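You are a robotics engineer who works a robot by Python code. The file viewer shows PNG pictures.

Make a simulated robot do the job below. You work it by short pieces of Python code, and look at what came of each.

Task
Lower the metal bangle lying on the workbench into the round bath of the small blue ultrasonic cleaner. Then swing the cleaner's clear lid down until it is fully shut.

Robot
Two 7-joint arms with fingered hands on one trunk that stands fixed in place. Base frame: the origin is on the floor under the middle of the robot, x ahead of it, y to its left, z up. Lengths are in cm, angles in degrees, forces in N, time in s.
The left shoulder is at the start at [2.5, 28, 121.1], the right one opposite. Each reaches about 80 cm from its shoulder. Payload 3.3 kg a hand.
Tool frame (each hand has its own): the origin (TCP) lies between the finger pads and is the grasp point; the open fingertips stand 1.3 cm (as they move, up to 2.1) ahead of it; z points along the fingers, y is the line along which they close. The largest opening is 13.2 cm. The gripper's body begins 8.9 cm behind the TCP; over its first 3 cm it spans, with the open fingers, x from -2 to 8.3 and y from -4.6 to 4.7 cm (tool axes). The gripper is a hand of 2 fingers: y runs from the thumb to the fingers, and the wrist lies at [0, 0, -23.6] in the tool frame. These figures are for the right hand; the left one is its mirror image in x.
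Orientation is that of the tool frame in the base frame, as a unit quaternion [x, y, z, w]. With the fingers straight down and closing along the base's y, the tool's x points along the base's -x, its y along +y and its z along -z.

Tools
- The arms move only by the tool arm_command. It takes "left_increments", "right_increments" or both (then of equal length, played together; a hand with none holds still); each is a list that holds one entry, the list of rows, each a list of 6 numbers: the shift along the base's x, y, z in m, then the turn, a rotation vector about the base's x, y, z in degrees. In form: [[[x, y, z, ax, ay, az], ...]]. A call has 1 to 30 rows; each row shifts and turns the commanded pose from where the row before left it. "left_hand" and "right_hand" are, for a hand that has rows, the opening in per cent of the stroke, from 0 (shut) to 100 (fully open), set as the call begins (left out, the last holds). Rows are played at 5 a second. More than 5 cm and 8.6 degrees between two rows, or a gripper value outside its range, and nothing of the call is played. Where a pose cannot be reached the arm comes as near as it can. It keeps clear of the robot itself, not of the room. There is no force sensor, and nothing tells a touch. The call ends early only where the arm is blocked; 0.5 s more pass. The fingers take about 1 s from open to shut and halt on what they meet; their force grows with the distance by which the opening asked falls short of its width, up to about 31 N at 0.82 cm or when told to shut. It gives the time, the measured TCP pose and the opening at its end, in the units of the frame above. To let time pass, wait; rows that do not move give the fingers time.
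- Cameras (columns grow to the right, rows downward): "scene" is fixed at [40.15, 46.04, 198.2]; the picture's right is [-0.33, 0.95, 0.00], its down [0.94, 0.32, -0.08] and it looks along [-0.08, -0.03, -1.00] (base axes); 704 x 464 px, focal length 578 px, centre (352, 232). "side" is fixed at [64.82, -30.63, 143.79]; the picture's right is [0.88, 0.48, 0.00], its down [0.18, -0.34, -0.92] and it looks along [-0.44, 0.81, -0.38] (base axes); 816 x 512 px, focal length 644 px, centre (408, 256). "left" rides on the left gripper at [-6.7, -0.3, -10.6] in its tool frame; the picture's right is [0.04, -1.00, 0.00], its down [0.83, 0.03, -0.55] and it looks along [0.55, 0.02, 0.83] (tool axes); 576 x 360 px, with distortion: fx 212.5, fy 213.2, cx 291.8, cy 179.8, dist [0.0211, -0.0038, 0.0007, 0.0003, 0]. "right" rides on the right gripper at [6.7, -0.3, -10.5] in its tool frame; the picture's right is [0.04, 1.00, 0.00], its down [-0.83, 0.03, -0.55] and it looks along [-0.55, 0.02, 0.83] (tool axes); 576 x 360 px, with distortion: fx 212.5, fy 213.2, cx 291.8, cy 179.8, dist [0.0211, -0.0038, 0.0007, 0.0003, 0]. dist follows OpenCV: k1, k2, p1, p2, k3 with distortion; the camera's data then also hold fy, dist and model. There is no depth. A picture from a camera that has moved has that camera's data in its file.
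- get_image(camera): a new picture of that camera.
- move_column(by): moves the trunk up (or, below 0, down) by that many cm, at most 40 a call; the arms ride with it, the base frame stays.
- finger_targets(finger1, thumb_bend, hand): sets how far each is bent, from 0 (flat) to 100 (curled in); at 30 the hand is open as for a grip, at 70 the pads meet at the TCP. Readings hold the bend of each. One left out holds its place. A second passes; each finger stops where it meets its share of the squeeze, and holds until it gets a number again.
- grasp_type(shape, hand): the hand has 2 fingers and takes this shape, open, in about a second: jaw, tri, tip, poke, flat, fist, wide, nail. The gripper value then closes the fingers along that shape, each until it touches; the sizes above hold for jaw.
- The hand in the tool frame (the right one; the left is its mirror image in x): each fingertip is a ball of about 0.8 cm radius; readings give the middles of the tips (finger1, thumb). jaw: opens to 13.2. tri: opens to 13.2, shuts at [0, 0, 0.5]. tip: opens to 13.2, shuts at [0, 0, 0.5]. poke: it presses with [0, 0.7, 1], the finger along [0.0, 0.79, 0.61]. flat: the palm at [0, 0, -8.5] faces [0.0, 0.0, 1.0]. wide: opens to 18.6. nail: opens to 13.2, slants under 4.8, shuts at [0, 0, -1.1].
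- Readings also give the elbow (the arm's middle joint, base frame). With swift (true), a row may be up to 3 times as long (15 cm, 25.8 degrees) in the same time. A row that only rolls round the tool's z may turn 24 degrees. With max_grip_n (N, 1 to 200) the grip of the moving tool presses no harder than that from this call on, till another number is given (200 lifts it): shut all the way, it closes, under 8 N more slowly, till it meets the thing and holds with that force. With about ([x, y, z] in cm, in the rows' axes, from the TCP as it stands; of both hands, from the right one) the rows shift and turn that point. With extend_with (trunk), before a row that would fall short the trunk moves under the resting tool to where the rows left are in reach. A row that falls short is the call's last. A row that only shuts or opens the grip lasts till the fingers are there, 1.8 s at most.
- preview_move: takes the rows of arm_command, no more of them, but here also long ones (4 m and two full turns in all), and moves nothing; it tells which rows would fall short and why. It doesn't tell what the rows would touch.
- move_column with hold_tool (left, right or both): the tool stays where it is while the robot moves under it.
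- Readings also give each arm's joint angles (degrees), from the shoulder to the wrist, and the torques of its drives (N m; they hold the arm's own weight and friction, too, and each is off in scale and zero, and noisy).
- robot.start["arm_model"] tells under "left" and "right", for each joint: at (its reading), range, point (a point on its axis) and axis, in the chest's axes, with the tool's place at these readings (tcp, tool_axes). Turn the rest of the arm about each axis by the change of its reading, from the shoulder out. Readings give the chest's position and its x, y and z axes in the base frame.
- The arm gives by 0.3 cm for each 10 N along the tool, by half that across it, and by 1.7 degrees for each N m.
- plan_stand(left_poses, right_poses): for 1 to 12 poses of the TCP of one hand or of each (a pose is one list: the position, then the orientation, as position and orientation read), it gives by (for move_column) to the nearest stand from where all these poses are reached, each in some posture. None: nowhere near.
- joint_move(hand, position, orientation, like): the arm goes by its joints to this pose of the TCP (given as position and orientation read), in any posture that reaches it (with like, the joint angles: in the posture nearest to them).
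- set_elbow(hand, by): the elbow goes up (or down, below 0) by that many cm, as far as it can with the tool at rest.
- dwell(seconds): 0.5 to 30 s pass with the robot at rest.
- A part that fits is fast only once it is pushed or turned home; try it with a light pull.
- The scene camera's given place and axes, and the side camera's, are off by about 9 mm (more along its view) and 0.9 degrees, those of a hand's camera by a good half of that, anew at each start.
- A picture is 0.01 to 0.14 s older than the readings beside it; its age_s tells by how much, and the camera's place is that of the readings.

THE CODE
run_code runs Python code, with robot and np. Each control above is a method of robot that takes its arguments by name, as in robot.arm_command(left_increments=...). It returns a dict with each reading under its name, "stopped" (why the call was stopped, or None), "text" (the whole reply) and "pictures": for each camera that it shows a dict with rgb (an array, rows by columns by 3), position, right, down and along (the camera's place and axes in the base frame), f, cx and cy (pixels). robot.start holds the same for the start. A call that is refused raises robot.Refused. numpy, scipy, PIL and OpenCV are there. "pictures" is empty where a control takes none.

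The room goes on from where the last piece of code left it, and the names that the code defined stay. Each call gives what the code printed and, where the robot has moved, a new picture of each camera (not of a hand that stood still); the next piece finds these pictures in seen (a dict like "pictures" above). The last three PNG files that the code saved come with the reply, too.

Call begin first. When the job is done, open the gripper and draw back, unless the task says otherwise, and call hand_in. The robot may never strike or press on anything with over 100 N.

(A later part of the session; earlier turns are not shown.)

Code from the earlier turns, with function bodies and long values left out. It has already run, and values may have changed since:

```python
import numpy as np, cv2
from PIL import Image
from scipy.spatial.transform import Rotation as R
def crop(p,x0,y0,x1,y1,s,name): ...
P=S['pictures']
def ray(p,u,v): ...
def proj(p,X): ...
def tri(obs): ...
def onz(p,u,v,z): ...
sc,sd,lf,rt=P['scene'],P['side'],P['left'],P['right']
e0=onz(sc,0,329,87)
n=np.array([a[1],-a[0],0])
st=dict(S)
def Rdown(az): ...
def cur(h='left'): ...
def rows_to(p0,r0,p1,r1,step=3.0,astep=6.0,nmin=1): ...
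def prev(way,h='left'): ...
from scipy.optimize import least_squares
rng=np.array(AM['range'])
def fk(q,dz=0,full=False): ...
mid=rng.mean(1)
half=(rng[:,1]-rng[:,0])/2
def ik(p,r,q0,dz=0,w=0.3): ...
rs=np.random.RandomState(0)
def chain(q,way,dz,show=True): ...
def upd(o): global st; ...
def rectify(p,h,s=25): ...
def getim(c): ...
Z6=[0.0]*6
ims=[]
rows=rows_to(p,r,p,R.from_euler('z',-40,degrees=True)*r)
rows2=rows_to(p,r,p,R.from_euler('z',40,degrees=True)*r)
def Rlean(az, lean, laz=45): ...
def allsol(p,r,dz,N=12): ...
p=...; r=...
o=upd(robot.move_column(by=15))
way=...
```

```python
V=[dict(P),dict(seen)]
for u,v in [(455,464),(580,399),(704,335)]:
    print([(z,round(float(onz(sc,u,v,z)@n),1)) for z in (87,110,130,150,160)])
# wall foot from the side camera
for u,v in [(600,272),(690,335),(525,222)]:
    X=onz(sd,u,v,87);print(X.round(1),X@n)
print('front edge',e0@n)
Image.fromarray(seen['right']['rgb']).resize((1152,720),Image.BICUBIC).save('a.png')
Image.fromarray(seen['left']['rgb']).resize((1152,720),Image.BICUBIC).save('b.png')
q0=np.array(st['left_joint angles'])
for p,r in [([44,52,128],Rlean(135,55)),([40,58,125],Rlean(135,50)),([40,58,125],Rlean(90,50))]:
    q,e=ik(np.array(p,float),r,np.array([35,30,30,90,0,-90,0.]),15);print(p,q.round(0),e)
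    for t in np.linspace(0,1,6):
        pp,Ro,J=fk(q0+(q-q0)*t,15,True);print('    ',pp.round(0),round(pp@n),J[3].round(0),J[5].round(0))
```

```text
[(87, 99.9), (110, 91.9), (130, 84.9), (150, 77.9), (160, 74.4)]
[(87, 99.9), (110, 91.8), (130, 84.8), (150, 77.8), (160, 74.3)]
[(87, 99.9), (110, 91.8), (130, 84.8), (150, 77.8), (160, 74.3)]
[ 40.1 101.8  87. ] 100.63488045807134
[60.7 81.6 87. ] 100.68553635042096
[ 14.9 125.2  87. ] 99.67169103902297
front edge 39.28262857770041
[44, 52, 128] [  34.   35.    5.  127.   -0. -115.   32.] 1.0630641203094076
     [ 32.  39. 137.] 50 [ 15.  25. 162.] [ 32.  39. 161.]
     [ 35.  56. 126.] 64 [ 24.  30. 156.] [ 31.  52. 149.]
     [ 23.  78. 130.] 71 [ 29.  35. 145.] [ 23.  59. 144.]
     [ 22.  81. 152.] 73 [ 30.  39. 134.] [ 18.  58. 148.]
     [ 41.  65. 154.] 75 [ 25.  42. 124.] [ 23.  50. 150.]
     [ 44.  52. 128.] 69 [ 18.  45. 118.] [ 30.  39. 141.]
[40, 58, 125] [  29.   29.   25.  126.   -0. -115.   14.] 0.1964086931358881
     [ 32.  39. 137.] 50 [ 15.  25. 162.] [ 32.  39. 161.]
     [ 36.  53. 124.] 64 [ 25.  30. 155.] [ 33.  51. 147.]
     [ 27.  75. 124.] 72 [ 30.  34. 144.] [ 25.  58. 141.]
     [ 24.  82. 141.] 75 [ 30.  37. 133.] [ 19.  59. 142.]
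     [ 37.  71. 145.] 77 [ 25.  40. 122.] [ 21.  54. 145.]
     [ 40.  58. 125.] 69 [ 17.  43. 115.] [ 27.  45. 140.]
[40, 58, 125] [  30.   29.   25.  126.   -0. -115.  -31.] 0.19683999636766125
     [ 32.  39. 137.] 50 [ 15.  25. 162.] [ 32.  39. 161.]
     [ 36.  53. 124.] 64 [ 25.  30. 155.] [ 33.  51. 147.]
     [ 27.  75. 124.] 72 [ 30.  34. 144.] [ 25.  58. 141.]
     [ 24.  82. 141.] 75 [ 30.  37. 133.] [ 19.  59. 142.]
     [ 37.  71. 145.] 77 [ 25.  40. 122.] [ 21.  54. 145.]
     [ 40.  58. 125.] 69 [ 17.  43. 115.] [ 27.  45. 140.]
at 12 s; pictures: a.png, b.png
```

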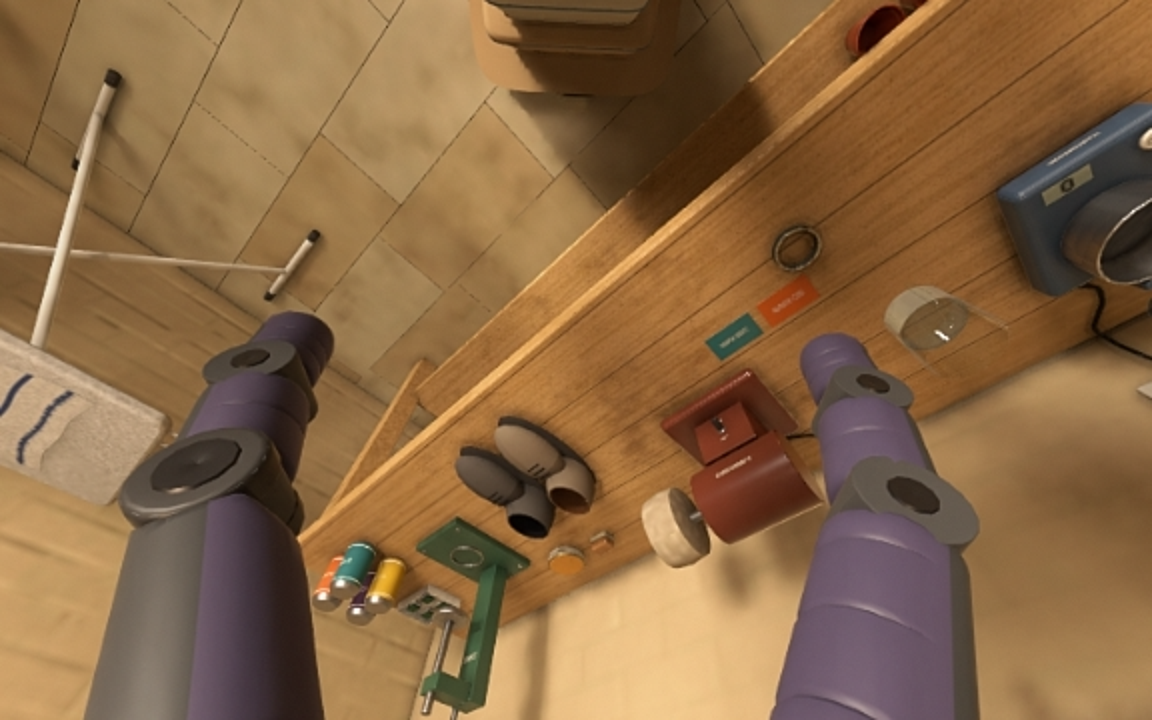

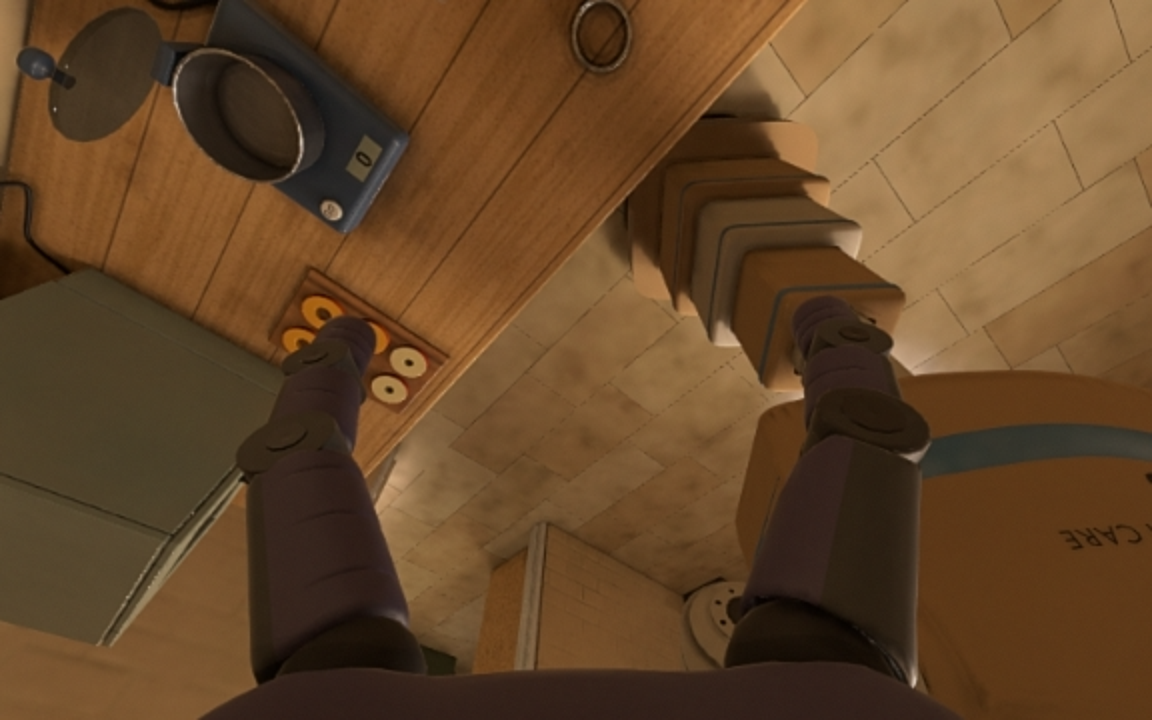

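```python
print('grinder',tri([(sc,262,435),(sd,770,360)]),onz(sc,240,400,105))
for p,r in [([46,36,114],Rlean(90,40,15)),([48,34,116],Rlean(100,50,10)),([44,40,112],Rlean(120,40,30)),([48,28,114],Rlean(90,45,0))]:
    q,e=ik(np.array(p,float),r,np.array([15,15,0,110,0,-90,0.]),15);print(p,q.round(0),e)
    for t in np.linspace(0,1,7):
        pp,Ro,J=fk(q0+(q-q0)*t,15,True);print('    ',pp.round(0),round(pp@n),J[3].round(0),J[5].round(0))
```

```text
grinder (array([ 68.81,  40.68, 106.33]), [1.64, 1.64]) [ 63.5660035   35.41301423 105.        ]
[46, 36, 114] [  23.   21.   -9.  128.   21. -111.   -9.] 0.007252948646323779
     [ 32.  39. 137.] 50 [ 15.  25. 162.] [ 32.  39. 161.]
     [ 35.  51. 127.] 61 [ 23.  28. 156.] [ 32.  49. 151.]
     [ 29.  69. 127.] 70 [ 29.  31. 148.] [ 27.  55. 146.]
     [ 26.  78. 140.] 74 [ 31.  33. 138.] [ 24.  55. 146.]
     [ 37.  71. 152.] 76 [ 29.  35. 127.] [ 26.  51. 147.]
     [ 52.  52. 141.] 73 [ 24.  36. 118.] [ 30.  42. 143.]
     [ 46.  36. 114.] 58 [ 15.  38. 112.] [ 31.  32. 132.]
[48, 34, 116] [  22.   24.  -15.  131.   29. -101.    3.] 0.005754927041441241
     [ 32.  39. 137.] 50 [ 15.  25. 162.] [ 32.  39. 161.]
     [ 34.  51. 127.] 60 [ 23.  29. 156.] [ 32.  49. 151.]
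     [ 27.  68. 126.] 67 [ 29.  31. 148.] [ 26.  55. 146.]
     [ 22.  78. 140.] 71 [ 31.  34. 137.] [ 23.  55. 147.]
     [ 34.  71. 154.] 74 [ 29.  36. 127.] [ 25.  50. 148.]
     [ 51.  52. 145.] 72 [ 23.  37. 118.] [ 30.  41. 143.]
     [ 48.  34. 116.] 58 [ 14.  39. 112.] [ 30.  31. 131.]
[44, 40, 112] [  18.   27.   -9.  129.   11. -110.   30.] 0.007191457709536065
     [ 32.  39. 137.] 50 [ 15.  25. 162.] [ 32.  39. 161.]
     [ 34.  52. 127.] 61 [ 24.  29. 156.] [ 32.  50. 150.]
     [ 27.  71. 126.] 69 [ 29.  32. 147.] [ 27.  56. 145.]
     [ 23.  80. 142.] 73 [ 31.  35. 136.] [ 23.  57. 146.]
     [ 35.  71. 154.] 76 [ 28.  37. 126.] [ 25.  51. 147.]
     [ 51.  53. 141.] 74 [ 22.  39. 117.] [ 30.  42. 142.]
     [ 44.  40. 112.] 59 [ 13.  41. 112.] [ 31.  32. 130.]
[48, 28, 114] [  24.   17.  -20.  128.   33. -104.   -7.] 0.0056489922079921455
     [ 32.  39. 137.] 50 [ 15.  25. 162.] [ 32.  39. 161.]
     [ 34.  51. 128.] 60 [ 23.  28. 157.] [ 32.  49. 151.]
     [ 29.  68. 128.] 69 [ 29.  30. 148.] [ 27.  54. 147.]
     [ 27.  76. 142.] 73 [ 31.  32. 138.] [ 25.  53. 148.]
     [ 39.  68. 154.] 75 [ 30.  33. 127.] [ 28.  48. 148.]
     [ 54.  47. 143.] 71 [ 25.  35. 118.] [ 32.  38. 142.]
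     [ 48.  28. 114.] 54 [ 16.  36. 111.] [ 31.  28. 131.]
at 12 s; pictures: none, as the robot has not moved
```

```python
from scipy.optimize import minimize
q1,e=ik(np.array([46,38,114.]),Rlean(100,45,20),np.array([15,15,0,110,0,-90,0.]),15);print(q1.round(0),e)
K=5
def path(x): return np.vstack([q0,x.reshape(K,7),q1])
def res(x):
    Q=path(x);r=[(np.diff(Q,axis=0)/40).ravel()]
    for i in range(K+1):
        for t in (0.5,1.0):
            q=Q[i]+(Q[i+1]-Q[i])*t
            p,Ro,J=fk(q,15,True)
            r.append([max(0,p@n-60)*0.6,max(0,114-p[2])*0.6,max(0,30-p[1])*0.5,max(0,24-p[0])*0.5,max(0,22-J[3][1])*0.5,max(0,22-J[5][1])*0.5])
    return np.concatenate(r)
x0=np.array([q0+(q1-q0)*(i+1)/(K+1) for i in range(K)]).ravel()
lo=np.tile(rng[:,0]+4,K);hi=np.tile(rng[:,1]-4,K)
s=least_squares(res,np.clip(x0,lo+.1,hi-.1),bounds=(lo,hi),max_nfev=40)
Q=path(s.x)
for q in Q:
    p,Ro,J=fk(q,15,True);print(q.round(0),p.round(0),round(p@n),'z',Ro[:,2].round(2),J[3].round(0),J[5].round(0))
```

```text
[  19.   26.  -11.  130.   20. -105.    6.] 0.0063625558589756335
[159. -10. 121.  90.  84.  67. -63.] [ 32.  39. 137.] 50 z [-0.02 -0.   -1.  ] [ 15.  25. 162.] [ 32.  39. 161.]
[136. -13.  79.  98.  78.  45. -52.] [ 28.  54. 136.] 58 z [ 0.    0.33 -0.94] [ 23.  24. 157.] [ 28.  46. 158.]
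[114. -16.  37. 106.  75.  23. -40.] [ 24.  61. 150.] 60 z [-0.03  0.88 -0.48] [ 28.  22. 149.] [ 24.  40. 162.]
[ 92. -13.   9. 117.  59.  -6. -29.] [ 26.  55. 168.] 58 z [0.06 0.93 0.36] [ 31.  22. 139.] [ 25.  33. 160.]
[ 67.  -2.  -1. 126.  45. -40. -17.] [ 41.  44. 167.] 60 z [0.54 0.52 0.67] [ 30.  27. 127.] [ 28.  32. 152.]
[ 42.   8. -12. 134.  32. -74.  -6.] [ 52.  30. 145.] 58 z [0.99 0.05 0.15] [ 23.  31. 116.] [ 29.  29. 141.]
[  19.   26.  -11.  130.   20. -105.    6.] [ 46.  38. 114.] 59 z [ 0.66  0.24 -0.71] [ 13.  40. 112.] [ 30.  32. 131.]
at 12 s; pictures: none, as the robot has not moved
```

```python
def res(x):
    Q=path(x);r=[(np.diff(Q,axis=0)/40).ravel()]
    for i in range(K+1):
        for t in (0.5,1.0):
            q=Q[i]+(Q[i+1]-Q[i])*t
            p,Ro,J=fk(q,15,True)
            lim=np.interp(p[2],[125,145],[64,55])
            r.append([max(0,p@n-lim)*0.6,max(0,114-p[2])*0.6,max(0,30-p[1])*0.5,max(0,22-p[0])*0.5,max(0,22-J[3][1])*0.5,max(0,24-J[5][1])*0.5,max(0,p[2]-160)*0.2])
    return np.concatenate(r)
s=least_squares(res,s.x,bounds=(lo,hi),max_nfev=40)
Q=path(s.x)
for q in Q:
    p,Ro,J=fk(q,15,True);print(q.round(0),p.round(0),round(p@n),'z',Ro[:,2].round(2),J[3].round(0),J[5].round(0))
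o=upd(robot.arm_command(left_increments=[[Z6]],left_hand=10))
def jm(q,dz=15):
    p,Ro=fk(q,dz)
    o=upd(robot.joint_move(hand='left',position=list(map(float,p)),orientation=list(map(float,R.from_matrix(Ro).as_quat())),like=list(map(float,q))))
    print(o['stopped'],o['time_s'],o['left_position'],o['left_joint angles'])
    return o
for q in Q[1:3]: jm(q)
```

```text
[159. -10. 121.  90.  84.  67. -63.] [ 32.  39. 137.] 50 z [-0.02 -0.   -1.  ] [ 15.  25. 162.] [ 32.  39. 161.]
[127. -15.  74.  94.  80.  52. -52.] [ 26.  54. 136.] 57 z [-0.24  0.42 -0.87] [ 25.  23. 153.] [ 32.  44. 157.]
[ 95. -15.  25. 101.  80.  41. -40.] [ 22.  56. 149.] 55 z [-0.44  0.83 -0.34] [ 31.  22. 141.] [ 32.  37. 157.]
[ 73. -12.  -0. 124.  65.  18. -29.] [ 23.  53. 158.] 53 z [-0.23  0.94  0.25] [ 30.  22. 130.] [ 28.  30. 152.]
[ 51.  -4.  -9. 140.  51. -17. -17.] [ 33.  45. 161.] 55 z [0.29 0.66 0.69] [ 26.  25. 119.] [ 26.  29. 144.]
[ 39.  11. -14. 140.  32. -59.  -6.] [ 48.  30. 150.] 55 z [0.9  0.07 0.43] [ 22.  33. 115.] [ 27.  28. 140.]
[  19.   26.  -11.  130.   20. -105.    6.] [ 46.  38. 114.] 59 z [ 0.66  0.24 -0.71] [ 13.  40. 112.] [ 30.  32. 131.]
None 17.2 [26.11, 54.22, 136.3] [127.7, -16.0, 76.6, 94.7, 76.5, 53.5, -53.0]
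Traceback (most recent call last):
  File "code12", line 21, in <module>
    for q in Q[1:3]: jm(q)
                     ~~^^^
  File "code12", line 18, in jm
    o=upd(robot.joint_move(hand='left',position=list(map(float,p)),orientation=list(map(float,R.from_matrix(Ro).as_quat())),like=list(map(float,q))))
          ~~~~~~~~~~~~~~~~^^^^^^^^^^^^^^^^^^^^^^^^^^^^^^^^^^^^^^^^^^^^^^^^^^^^^^^^^^^^^^^^^^^^^^^^^^^^^^^^^^^^^^^^^^^^^^^^^^^^^^^^^^^^^^^^^^^^^^^^^^
Refused: it found no way there; nothing moved
at 17 s; pictures: scene, left, side
```

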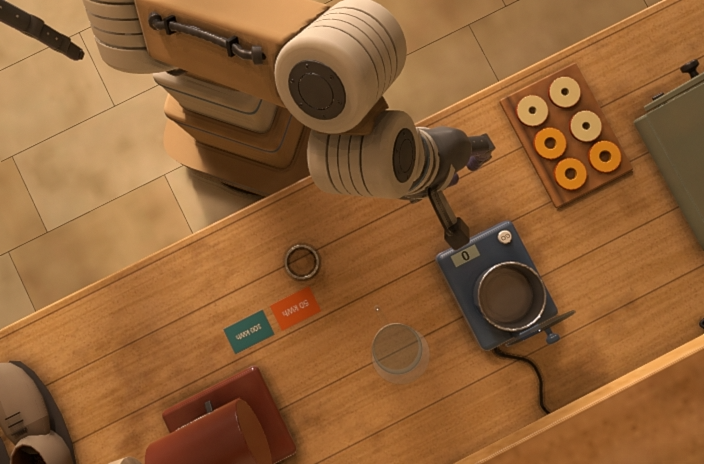

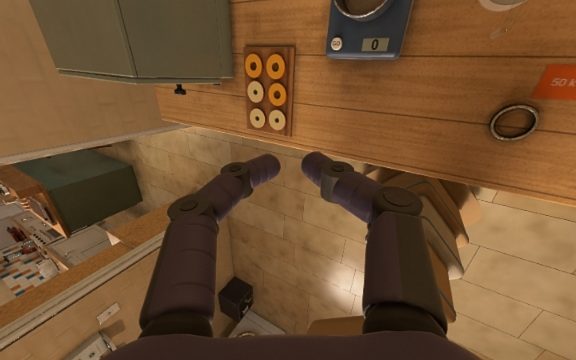

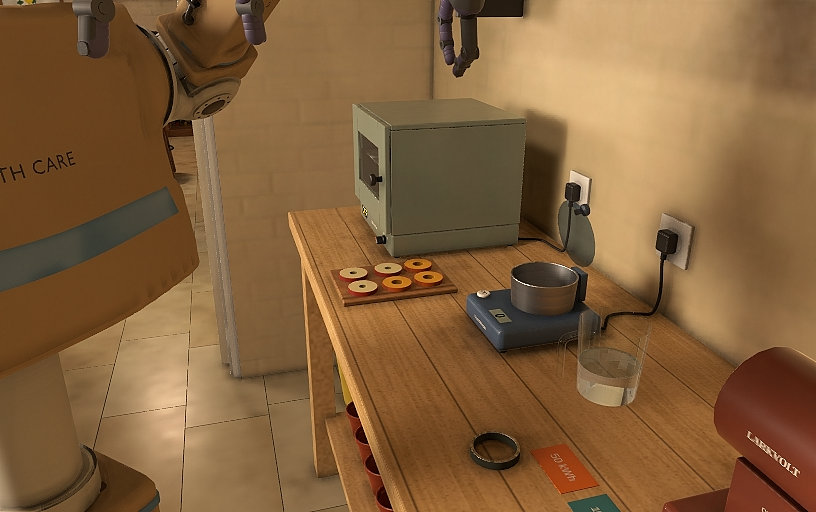

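```python
V.append(dict(seen))
q0=np.array(st['left_joint angles']);K=4
lo1=rng[:,0]+4;hi1=rng[:,1]-4;lo1[1]=-4;hi1[3]=132;hi1[4]=72
lo=np.tile(lo1,K);hi=np.tile(hi1,K)
x0=np.array([q0+(q1-q0)*(i+1)/(K+1) for i in range(K)]).ravel()
s=least_squares(res,np.clip(x0,lo+.1,hi-.1),bounds=(lo,hi),max_nfev=40)
Q=path(s.x)
for q in Q:
    p,Ro,J=fk(q,15,True);print(q.round(0),p.round(0),round(p@n),'z',Ro[:,2].round(2),J[3].round(0),J[5].round(0))
```

```text
[128. -16.  77.  95.  76.  54. -53.] [ 26.  54. 136.] 57 z [-0.26  0.42 -0.87] [ 25.  23. 154.] [ 32.  44. 157.]
[ 64.  -4.  45.  87.  72.  48. -41.] [ 22.  64. 133.] 61 z [-0.74  0.67  0.07] [ 29.  28. 125.] [ 39.  48. 132.]
[ 42.  -4.   9. 116.  65.  40. -30.] [ 22.  54. 145.] 54 z [-0.51  0.74  0.44] [ 24.  26. 116.] [ 35.  37. 134.]
[ 37.   7. -17. 132.  37.   4. -18.] [ 35.  35. 160.] 49 z [0.19 0.34 0.92] [ 22.  31. 114.] [ 30.  27. 138.]
[ 24.  19. -17. 132.  27. -49.  -6.] [ 53.  30. 137.] 59 z [0.97 0.06 0.23] [ 16.  37. 111.] [ 30.  29. 132.]
[  19.   26.  -11.  130.   20. -105.    6.] [ 46.  38. 114.] 59 z [ 0.66  0.24 -0.71] [ 13.  40. 112.] [ 30.  32. 131.]
at 17 s; pictures: none, as the robot has not moved
```

```python
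for q in Q[1:]:
    try: jm(q)
    except robot.Refused as e: print('refused',q.round(0),e);break
```

```text
None 19.1 [21.65, 63.72, 133.29] [78.6, -16.9, 79.9, 95.6, 17.0, 59.1, -68.9]
refused [ 42.  -4.   9. 116.  65.  40. -30.] it found no way there; nothing moved
at 19 s; pictures: scene, left, side
```

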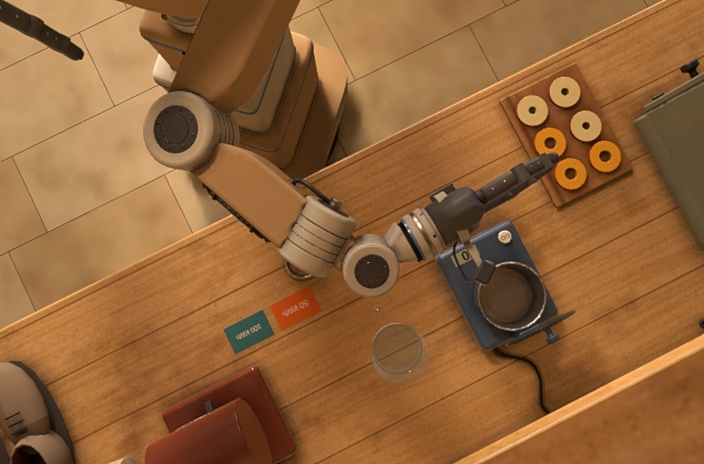

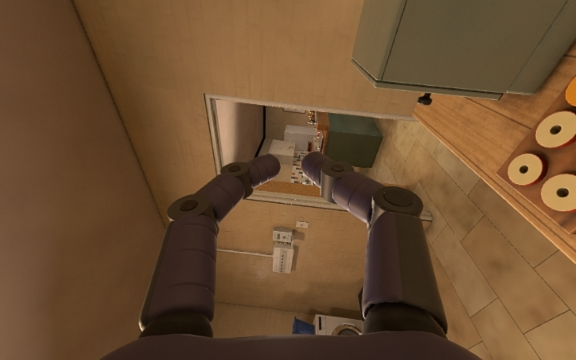

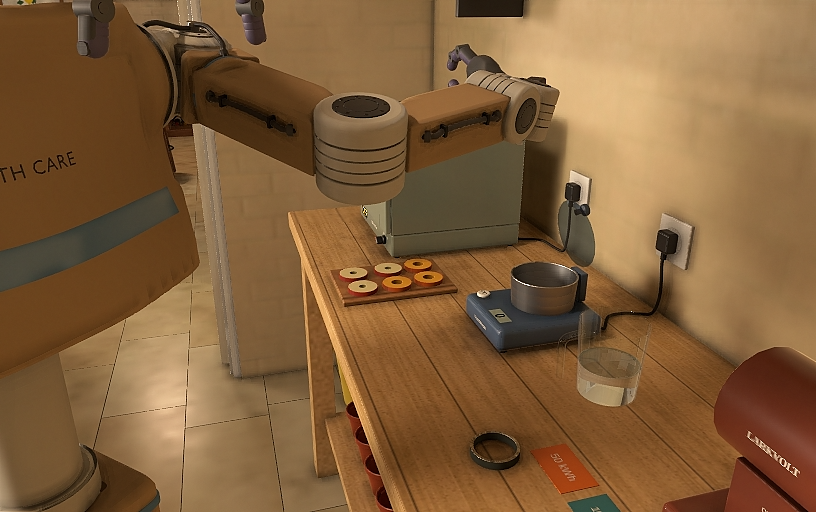

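```python
p,r=cur();print(r.as_matrix().round(2))
qc=np.array(st['left_joint angles']);print(fk(qc,15,True)[2].round(0))
from scipy.spatial.transform import Slerp
def ikn(p,r,q0,dz):
    Rt=r.as_matrix()
    def f(q):
        pp,Ro=fk(q,dz)
        return np.r_[pp-p,R.from_matrix(Ro@Rt.T).as_rotvec()*30,0.15*((q-mid)/half)**3,(q-q0)*0.004]
    s=least_squares(f,np.clip(q0,rng[:,0]+.5,rng[:,1]-.5),bounds=(rng[:,0],rng[:,1]),max_nfev=40)
    return s.x,np.linalg.norm(s.fun[:6])
def sim(way,dz=15,N=4):
    p,r=cur();q=np.array(st['left_joint angles'])
    for p1,r1 in way:
        p1=np.array(p1,float);sl=Slerp([0,1],R.concatenate([r,r1]))
        for t in np.linspace(0,1,N+1)[1:]:
            q,e=ikn(p+(p1-p)*t,sl(t),q,dz);J=fk(q,dz,True)[2]
            print('  ',(p+(p1-p)*t).round(0),q.round(0),round(e,2),J[3].round(0),J[5].round(0))
        p,r=p1,r1
for way in ([([38,64,120],Rlean(135,70,60)),([38,64,112],Rlean(135,40,50))],[([38,64,120],Rlean(225,70,60)),([38,64,112],Rlean(180,40,50))]):
    sim(way);prev(way)
```

```text
[[-0.67 -0.03 -0.74]
 [-0.73 -0.15  0.67]
 [-0.13  0.99  0.07]]
[[  2.  21. 136.]
 [  2.  28. 136.]
 [ 11.  25. 134.]
 [ 31.  22. 130.]
 [ 38.  41. 132.]
 [ 39.  48. 131.]
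 [ 35.  51. 132.]]
   [ 26.  64. 130.] [ 64. -23.  61. 105.  36.  36. -67.] 0.01 [ 28.  19. 124.] [ 37.  43. 129.]
   [ 30.  64. 127.] [ 50. -23.  46. 116.  47.  10. -73.] 0.0 [ 24.  19. 119.] [ 33.  41. 128.]
   [ 34.  64. 123.] [ 42. -19.  41. 123.  52. -18. -81.] 0.0 [ 23.  20. 116.] [ 30.  41. 128.]
   [ 38.  64. 120.] [ 41. -11.  43. 124.  57. -47. -90.] 0.0 [ 23.  24. 115.] [ 27.  45. 128.]
   [ 38.  64. 118.] [  50.  -10.   48.  122.   68.  -49. -105.] 0.01 [ 25.  25. 118.] [ 27.  46. 129.]
   [ 38.  64. 116.] [  61.   -8.   57.  118.   75.  -48. -120.] 0.01 [ 28.  26. 123.] [ 27.  48. 130.]
   [ 38.  64. 114.] [  72.   -6.   68.  113.   77.  -43. -132.] 0.0 [ 30.  28. 127.] [ 28.  50. 130.]
   [ 38.  64. 112.] [  82.   -2.   78.  107.   76.  -37. -139.] 0.0 [ 31.  30. 132.] [ 28.  52. 130.]
every row is in reach
left fingertips at the last pose, as now bent (base frame): [[38.9, 65.0, 112.5], [37.3, 63.4, 110.7]]
   [ 26.  64. 130.] [ 83. -23.  76. 102.  30.  42. -53.] 0.01 [ 30.  19. 133.] [ 38.  44. 134.]
   [ 30.  64. 127.] [ 72. -23.  58. 111.  52.  15. -39.] 0.01 [ 29.  19. 128.] [ 35.  42. 135.]
   [ 34.  64. 123.] [ 65. -23.  55. 121.  54. -14. -30.] 0.0 [ 28.  19. 125.] [ 31.  42. 133.]
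   [ 38.  64. 120.] [ 51. -18.  56. 125.  45. -45.  -5.] 0.01 [ 25.  21. 119.] [ 27.  45. 128.]
   [ 38.  64. 118.] [ 55. -13.  56. 123.  60. -52. -29.] 0.01 [ 27.  24. 120.] [ 26.  47. 129.]
   [ 38.  64. 116.] [ 65.  -9.  63. 119.  72. -52. -58.] 0.01 [ 29.  26. 124.] [ 26.  48. 129.]
   [ 38.  64. 114.] [ 75.  -5.  72. 114.  76. -45. -80.] 0.0 [ 31.  28. 129.] [ 27.  50. 130.]
   [ 38.  64. 112.] [ 83.  -2.  79. 107.  75. -36. -95.] 0.0 [ 31.  30. 132.] [ 28.  52. 130.]
every row is in reach
left fingertips at the last pose, as now bent (base frame): [[38.0, 65.4, 112.3], [38.3, 62.9, 110.9]]
at 19 s; pictures: scene, side
```

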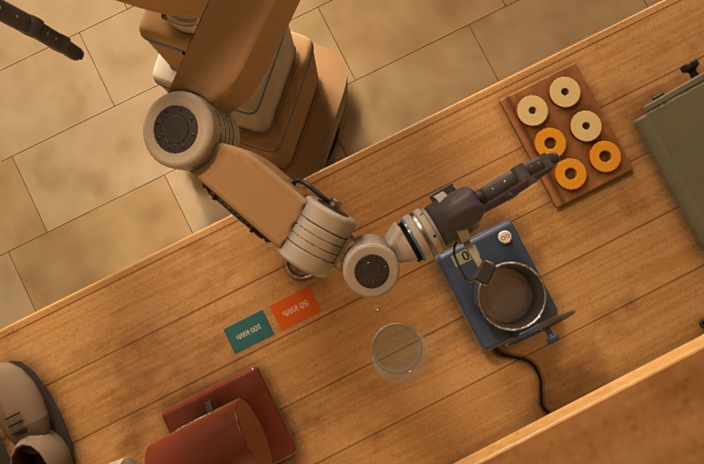

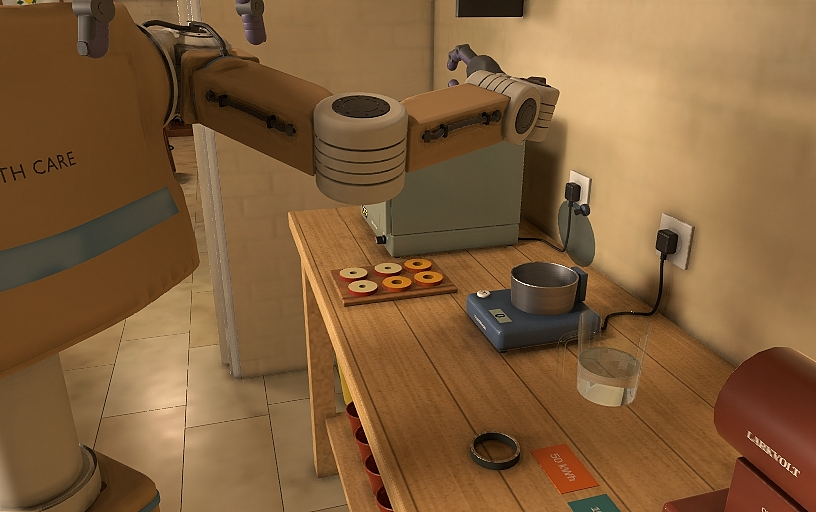

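```python
def go(way,h='left',step=3.0,astep=6.0,grip=None,nmin=1,check=True,**kw):
    p,r=cur(h);rows=[]
    for p1,r1 in way:
        rows+=rows_to(p,r,p1,r1,step,astep,nmin);p,r=np.array(p1,float),r1
    if check and len(rows)<=30:
        t=robot.preview_move(**{h+'_increments':[rows]})['text']
        if 'every row is in reach' not in t: print('NOT PLAYED:',t);return None
    for i in range(0,len(rows),30):
        a_={h+'_increments':[rows[i:i+30]]}
        if grip is not None: a_[h+'_hand']=grip
        o=upd(robot.arm_command(**a_,**kw))
        if o['stopped']: print('STOPPED',o['stopped']);break
    pp,rr=cur(h)
    print('t',o['time_s'],'pos',pp,'err',(pp-p).round(2),round(np.degrees((rr*r.inv()).magnitude()),2),'w',o[h+'_gripper_width'],'q',o[h+'_joint angles'],'elb',o[h+'_elbow'])
    return o
o=go([([38,64,120],Rlean(225,70,60))])
o=upd(robot.set_elbow(hand='left',by=-12));print(o['text'])
```

```text
t 24.5 pos [ 37.94  64.01 120.1 ] err [-0.06  0.01  0.1 ] 0.26 w 1.43 q [41.5, -11.7, 43.4, 124.8, 57.3, -47.0, -2.1] elb [22.73, 24.05, 115.7]
time_s: 25.7
left_position: [37.92, 64.02, 120.07]
left_orientation: [-0.315, 0.756, 0.348, 0.455]
left_gripper_width: 1.43
left_shape: jaw
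left_bend: [66.0, 65.0]
left_fingertips: [[0.04, 1.4, 0.51], [-0.01, -1.47, 0.44]]
left_joint angles: [28.4, 6.5, 21.1, 123.2, 81.5, -52.2, 5.9]
left_joint torques: [9.58, 2.06, -0.59, 2.78, -1.14, 0.18, 0.01]
left_elbow: [18.2, 32.47, 111.75]
left hand out of reach, approached as far as the arm can: row 1
right_position: [27.92, 4.15, 142.17]
right_orientation: [-0.001, 1.0, 0.0, -0.001]
right_gripper_width: 13.2
right_shape: jaw
right_bend: [30.0, 30.0]
right_fingertips: [[0.05, 7.38, 0.43], [-0.08, -7.38, 0.49]]
right_joint angles: [152.0, -17.7, -130.7, 51.2, 55.2, 102.9, -164.8]
right_joint torques: [8.26, 6.48, 1.19, -4.37, 0.02, 0.03, 0.13]
right_elbow: [16.46, -17.3, 158.91]
trunk travel left (down, up): [-64.2, 11.9]
chest position: [0.48, 0.25, 136.07]
chest axes: [[1.0, 0.0, -0.0052], [0.0, 1.0, -0.0019], [0.0052, 0.0019, 1.0]]
at 26 s; pictures: scene, left, side
```

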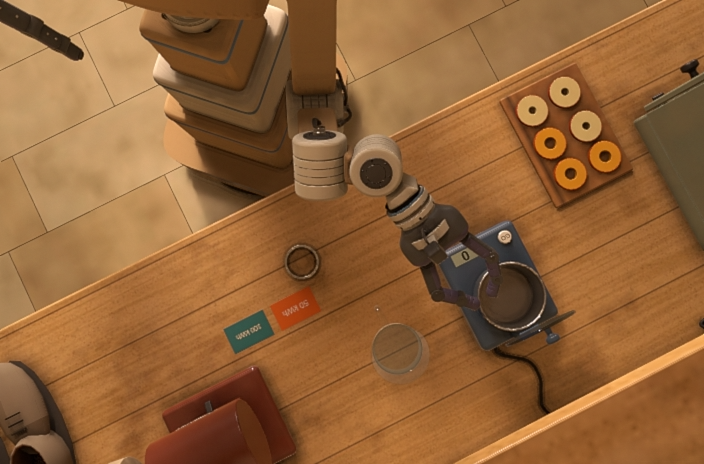

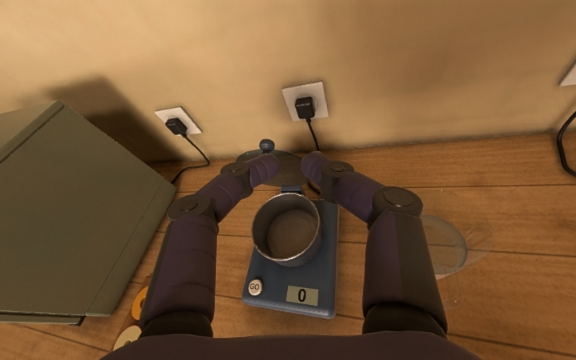

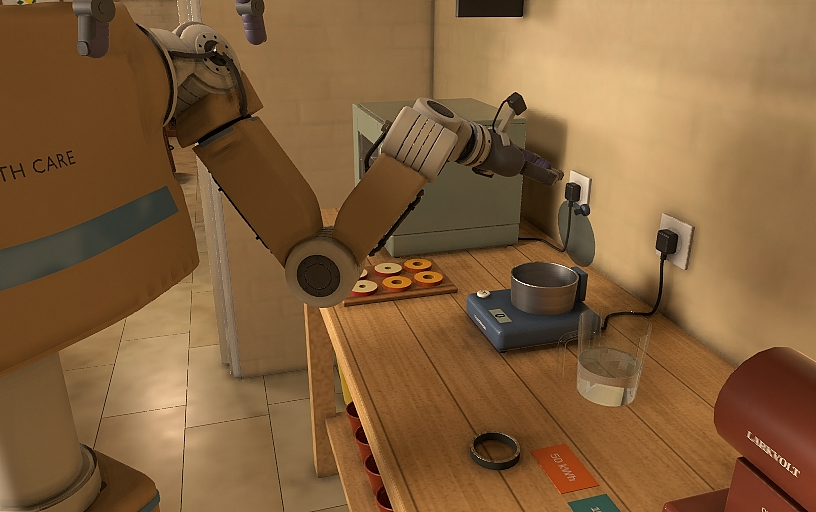

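```python
LV=[]
def snap(name=None,s=2):
    o=robot.get_image(camera='left');p=dict(o['pictures']['left']);p['tp'],p['tr']=cur();p['tips']=st['left_fingertips'];LV.append(p)
    if name: Image.fromarray(bright(p['rgb'])).resize((576*s,360*s),Image.BICUBIC).save(name)
    return len(LV)-1
def bright(a,g=0.65): return (255*(a/255.)**g).astype(np.uint8)
o=upd(robot.arm_command(left_increments=[[Z6]],left_hand=100))
snap('a.png')
if go([([32,67,110],Rlean(225,45,50))]): snap('b.png')
if go([([31,67,108],Rlean(135,35,50))]): snap('c.png')
```

```text
t 28.5 pos [ 32.01  66.96 109.88] err [ 0.01 -0.04 -0.12] 0.51 w 12.96 q [71.2, 5.1, 80.0, 114.5, 83.7, -53.6, -60.4] elb [29.58, 33.58, 127.38]
t 32.0 pos [ 31.21  66.97 108.03] err [ 0.21 -0.03  0.03] 0.39 w 12.96 q [89.5, 10.4, 93.7, 108.3, 71.8, -34.0, -159.0] elb [30.21, 35.86, 135.47]
at 32 s; pictures: scene, left, side, a.png, b.png, c.png
```

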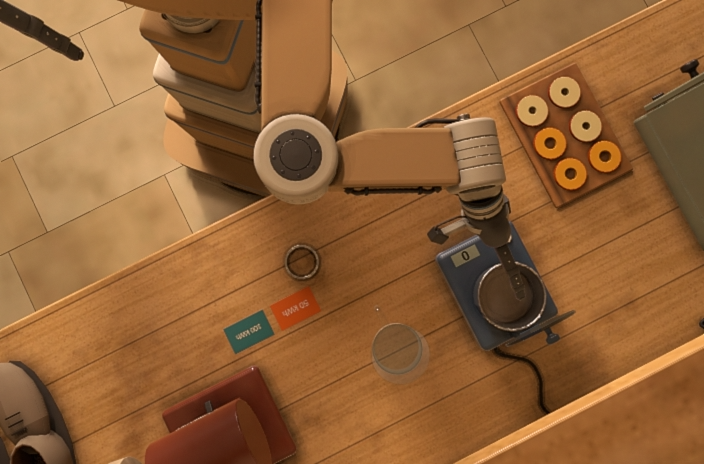

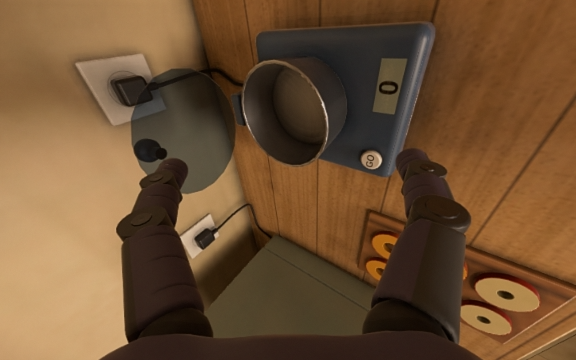

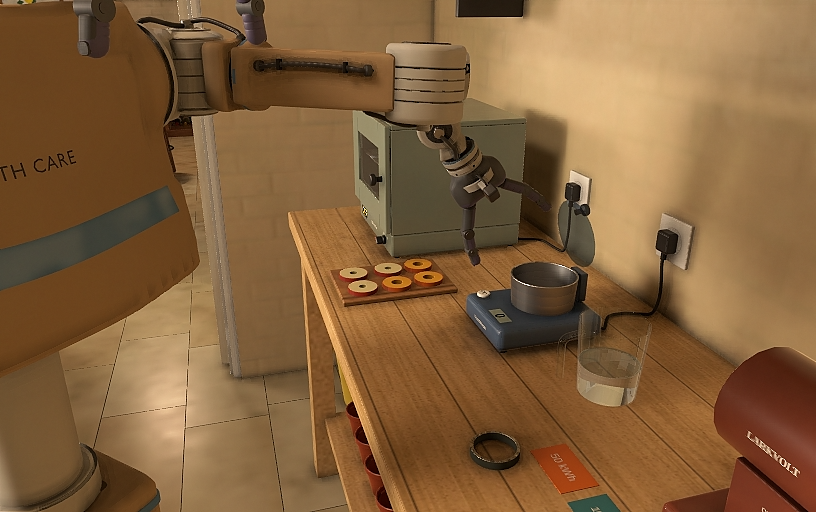

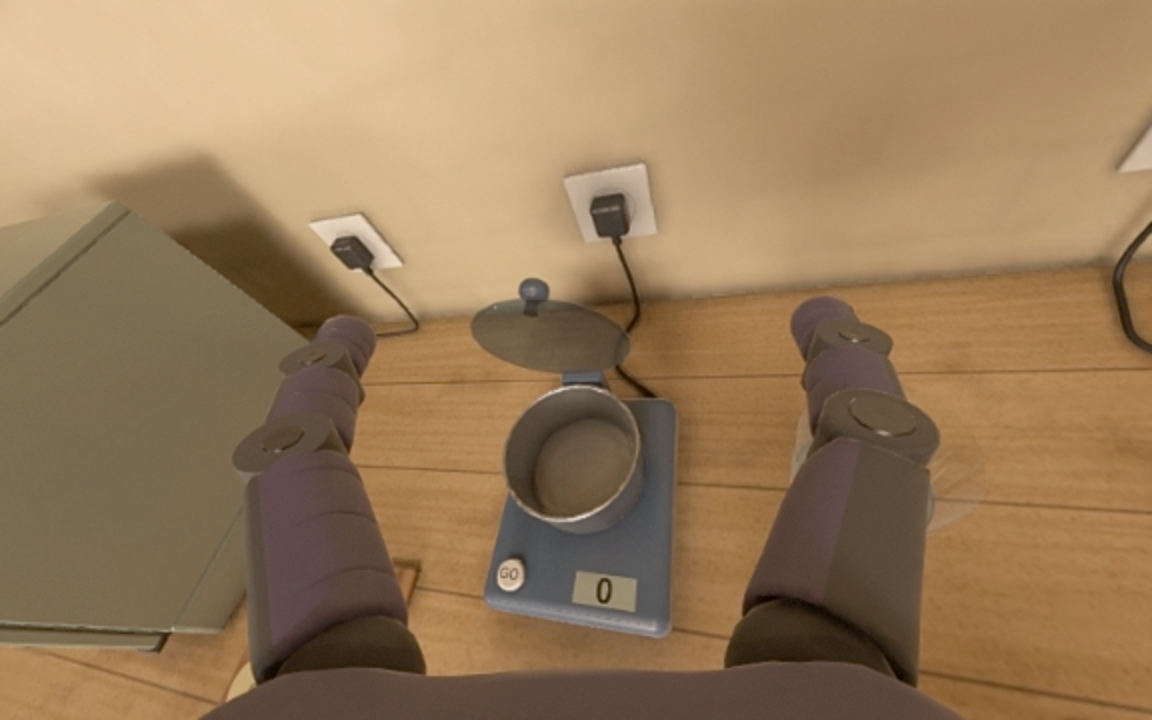

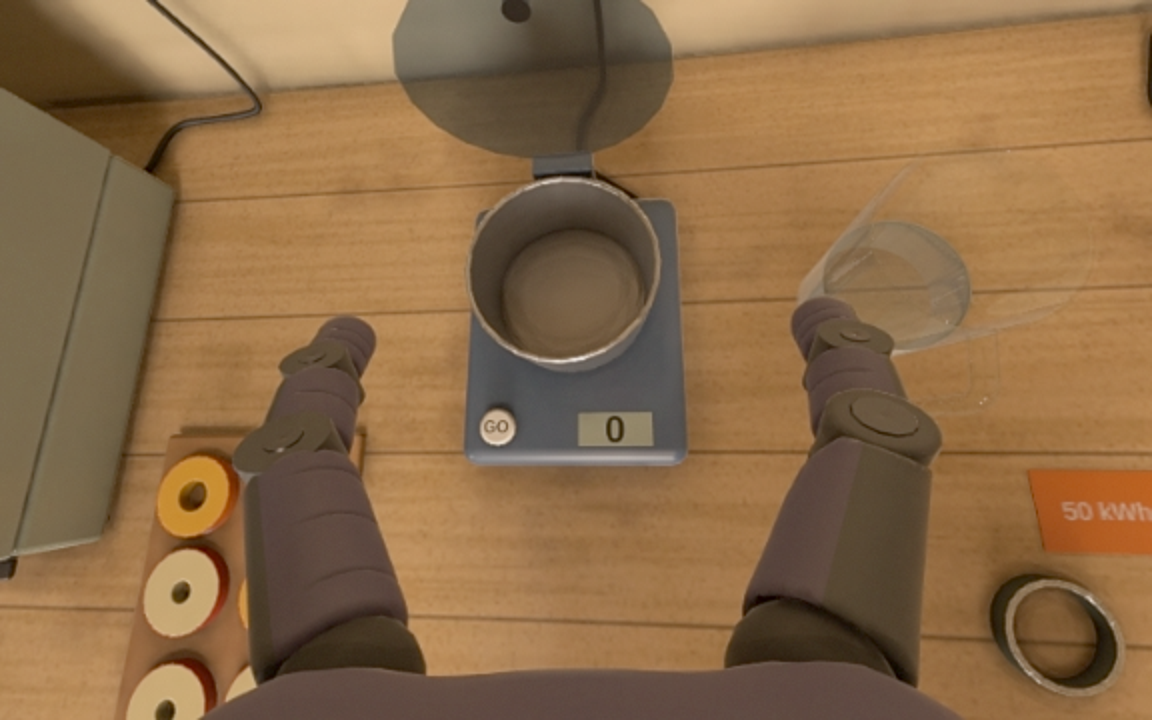

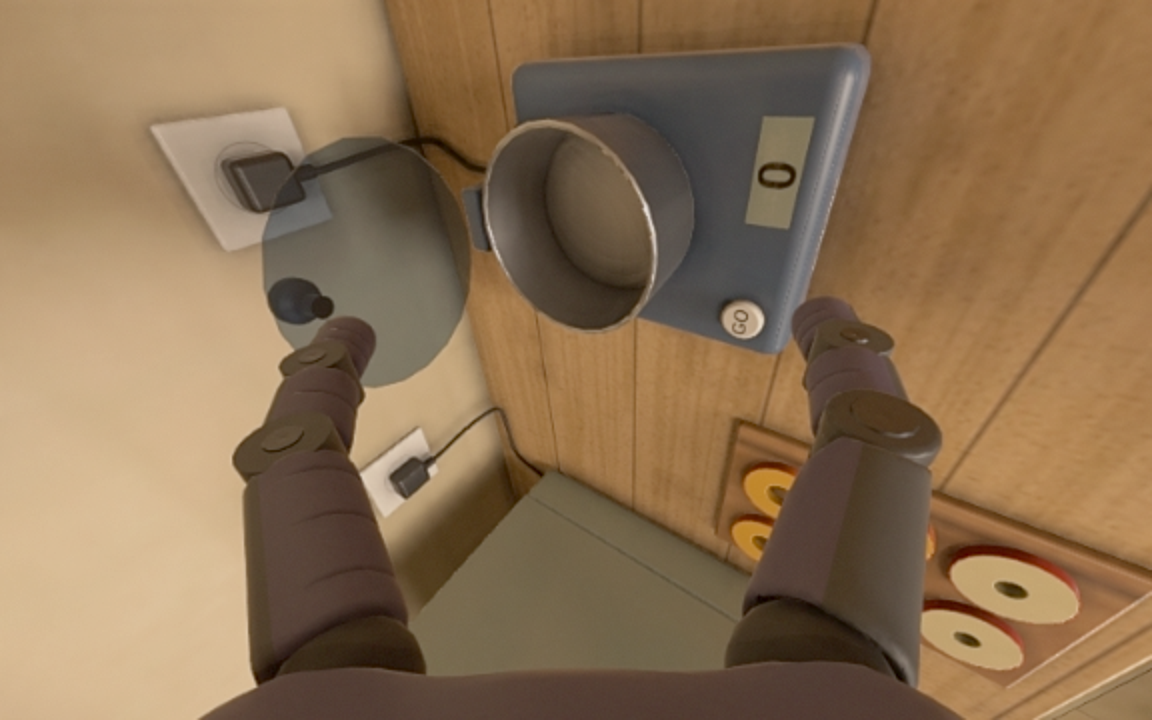

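```python
if go([([29,65,107],Rlean(135,30,50)),([29,65,107],Rlean(200,30,50))]): snap('a.png')
if go([([29,65,107],Rlean(270,30,50))]): snap('b.png')
if go([([30,66,106],Rlean(315,30,50))]): snap('c.png')
```

```text
t 34.9 pos [ 28.83  64.91 106.98] err [-0.17 -0.09 -0.02] 0.46 w 12.96 q [99.8, 13.1, 102.3, 112.5, 64.7, -25.6, -103.1] elb [29.53, 37.2, 140.47]
t 37.7 pos [ 29.06  65.05 106.95] err [ 0.06  0.05 -0.05] 0.4 w 12.96 q [108.8, 15.9, 109.9, 113.7, 53.8, -23.1, -37.2] elb [28.38, 38.52, 144.06]
t 39.7 pos [ 29.7   66.01 105.94] err [-0.3   0.01 -0.06] 0.39 w 12.96 q [113.2, 19.6, 116.1, 109.7, 44.9, -19.4, 8.1] elb [27.08, 40.08, 145.51]
at 40 s; pictures: scene, left, side, a.png, b.png, c.png
```

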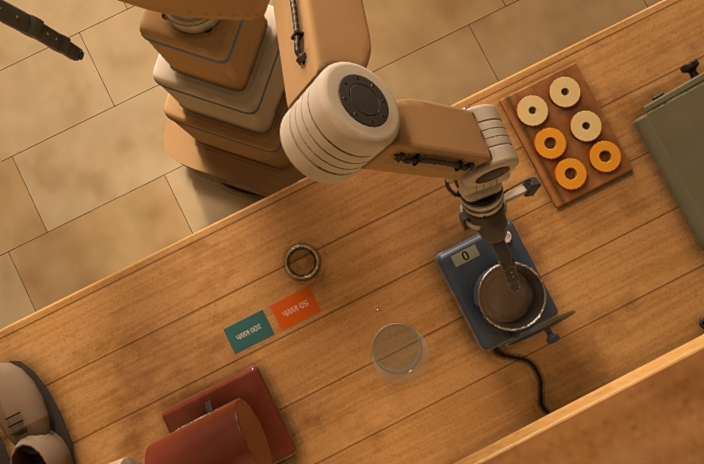

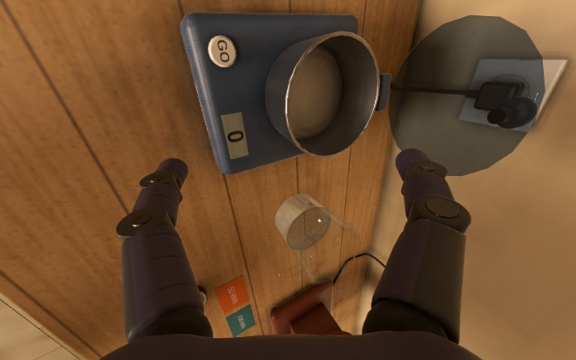

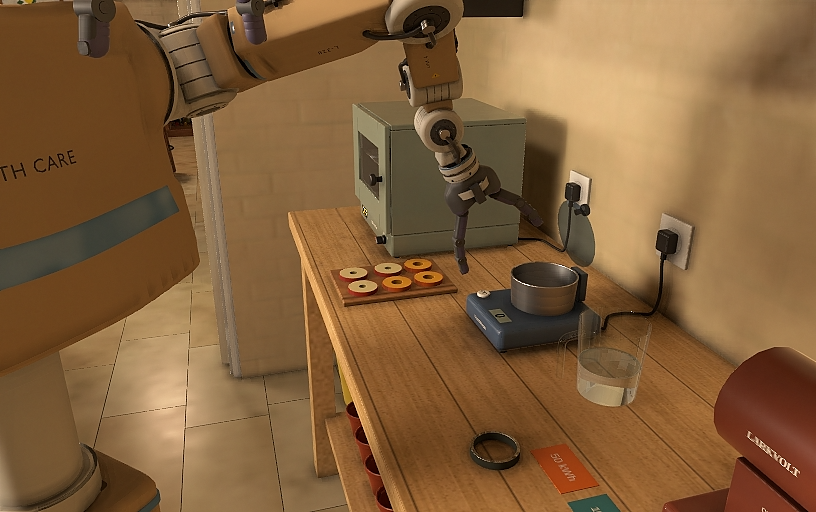

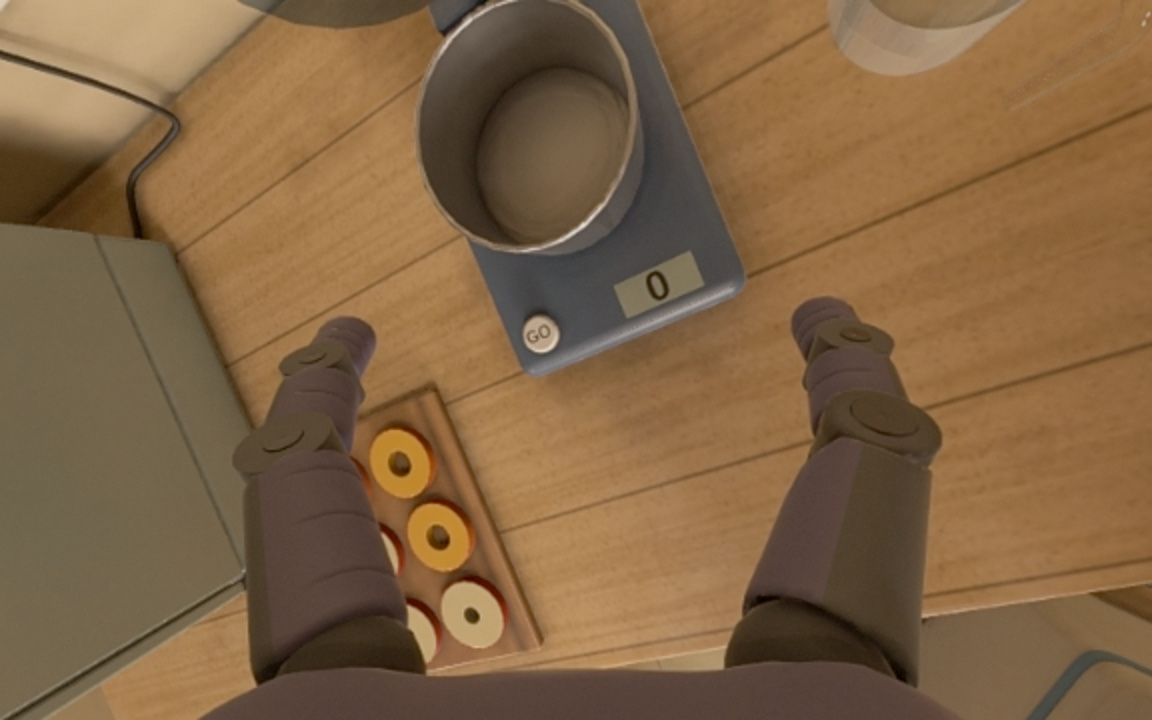

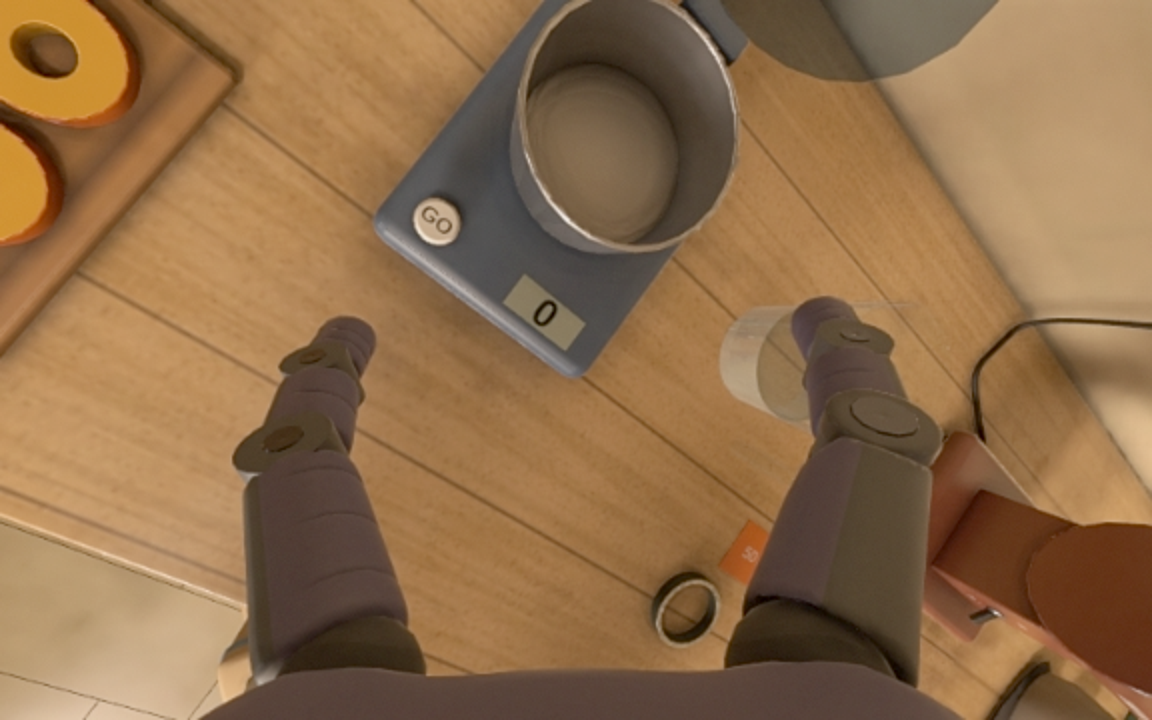

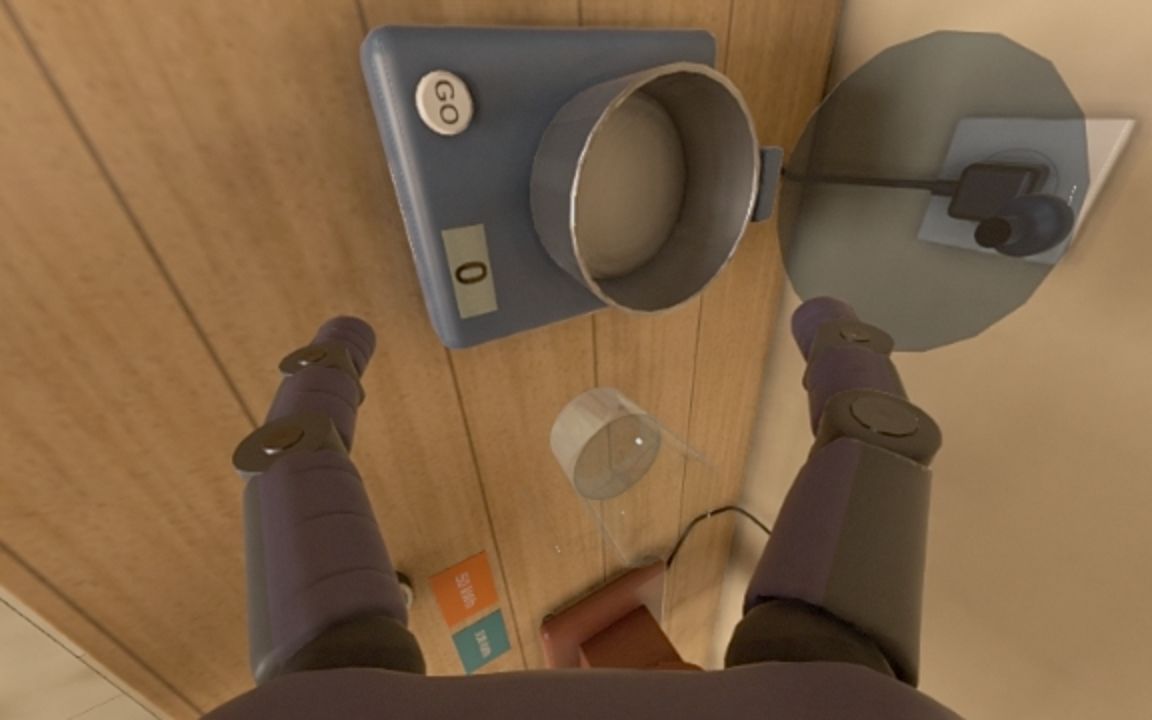

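```python
if go([([28,52,108],Rlean(315,25,45)),([38,38,104],Rlean(315,15,45))]): snap('a.png')
if go([([40,36,96],Rlean(315,10,45))]): snap('b.png')
if go([([41,35,96],Rlean(250,10,45))]): snap('c.png')
```

```text
NOT PLAYED: left hand would fall short: row 11 (row 11: the arm would meet the robot's body; short by 0.6 cm and 0.0 degrees; another posture of the arm reaches the last pose; with extend_with the robot looks for a place from which the rows are in reach)
left fingertips at the last pose, as now bent (base frame): [[33.2, 33.2, 101.6], [43.4, 43.2, 105.5]]
t 43.0 pos [40.06 36.12 95.85] err [ 0.06  0.12 -0.15] 0.46 w 12.96 q [105.0, -19.4, 142.8, 103.3, 32.2, -1.8, 55.7] elb [29.68, 20.22, 140.99]
t 45.6 pos [41.31 34.92 96.15] err [ 0.31 -0.08  0.15] 0.26 w 12.96 q [105.9, -19.8, 143.9, 100.9, 31.8, 1.1, -7.3] elb [29.49, 19.65, 141.27]
at 46 s; pictures: scene, left, side, b.png, c.png
```

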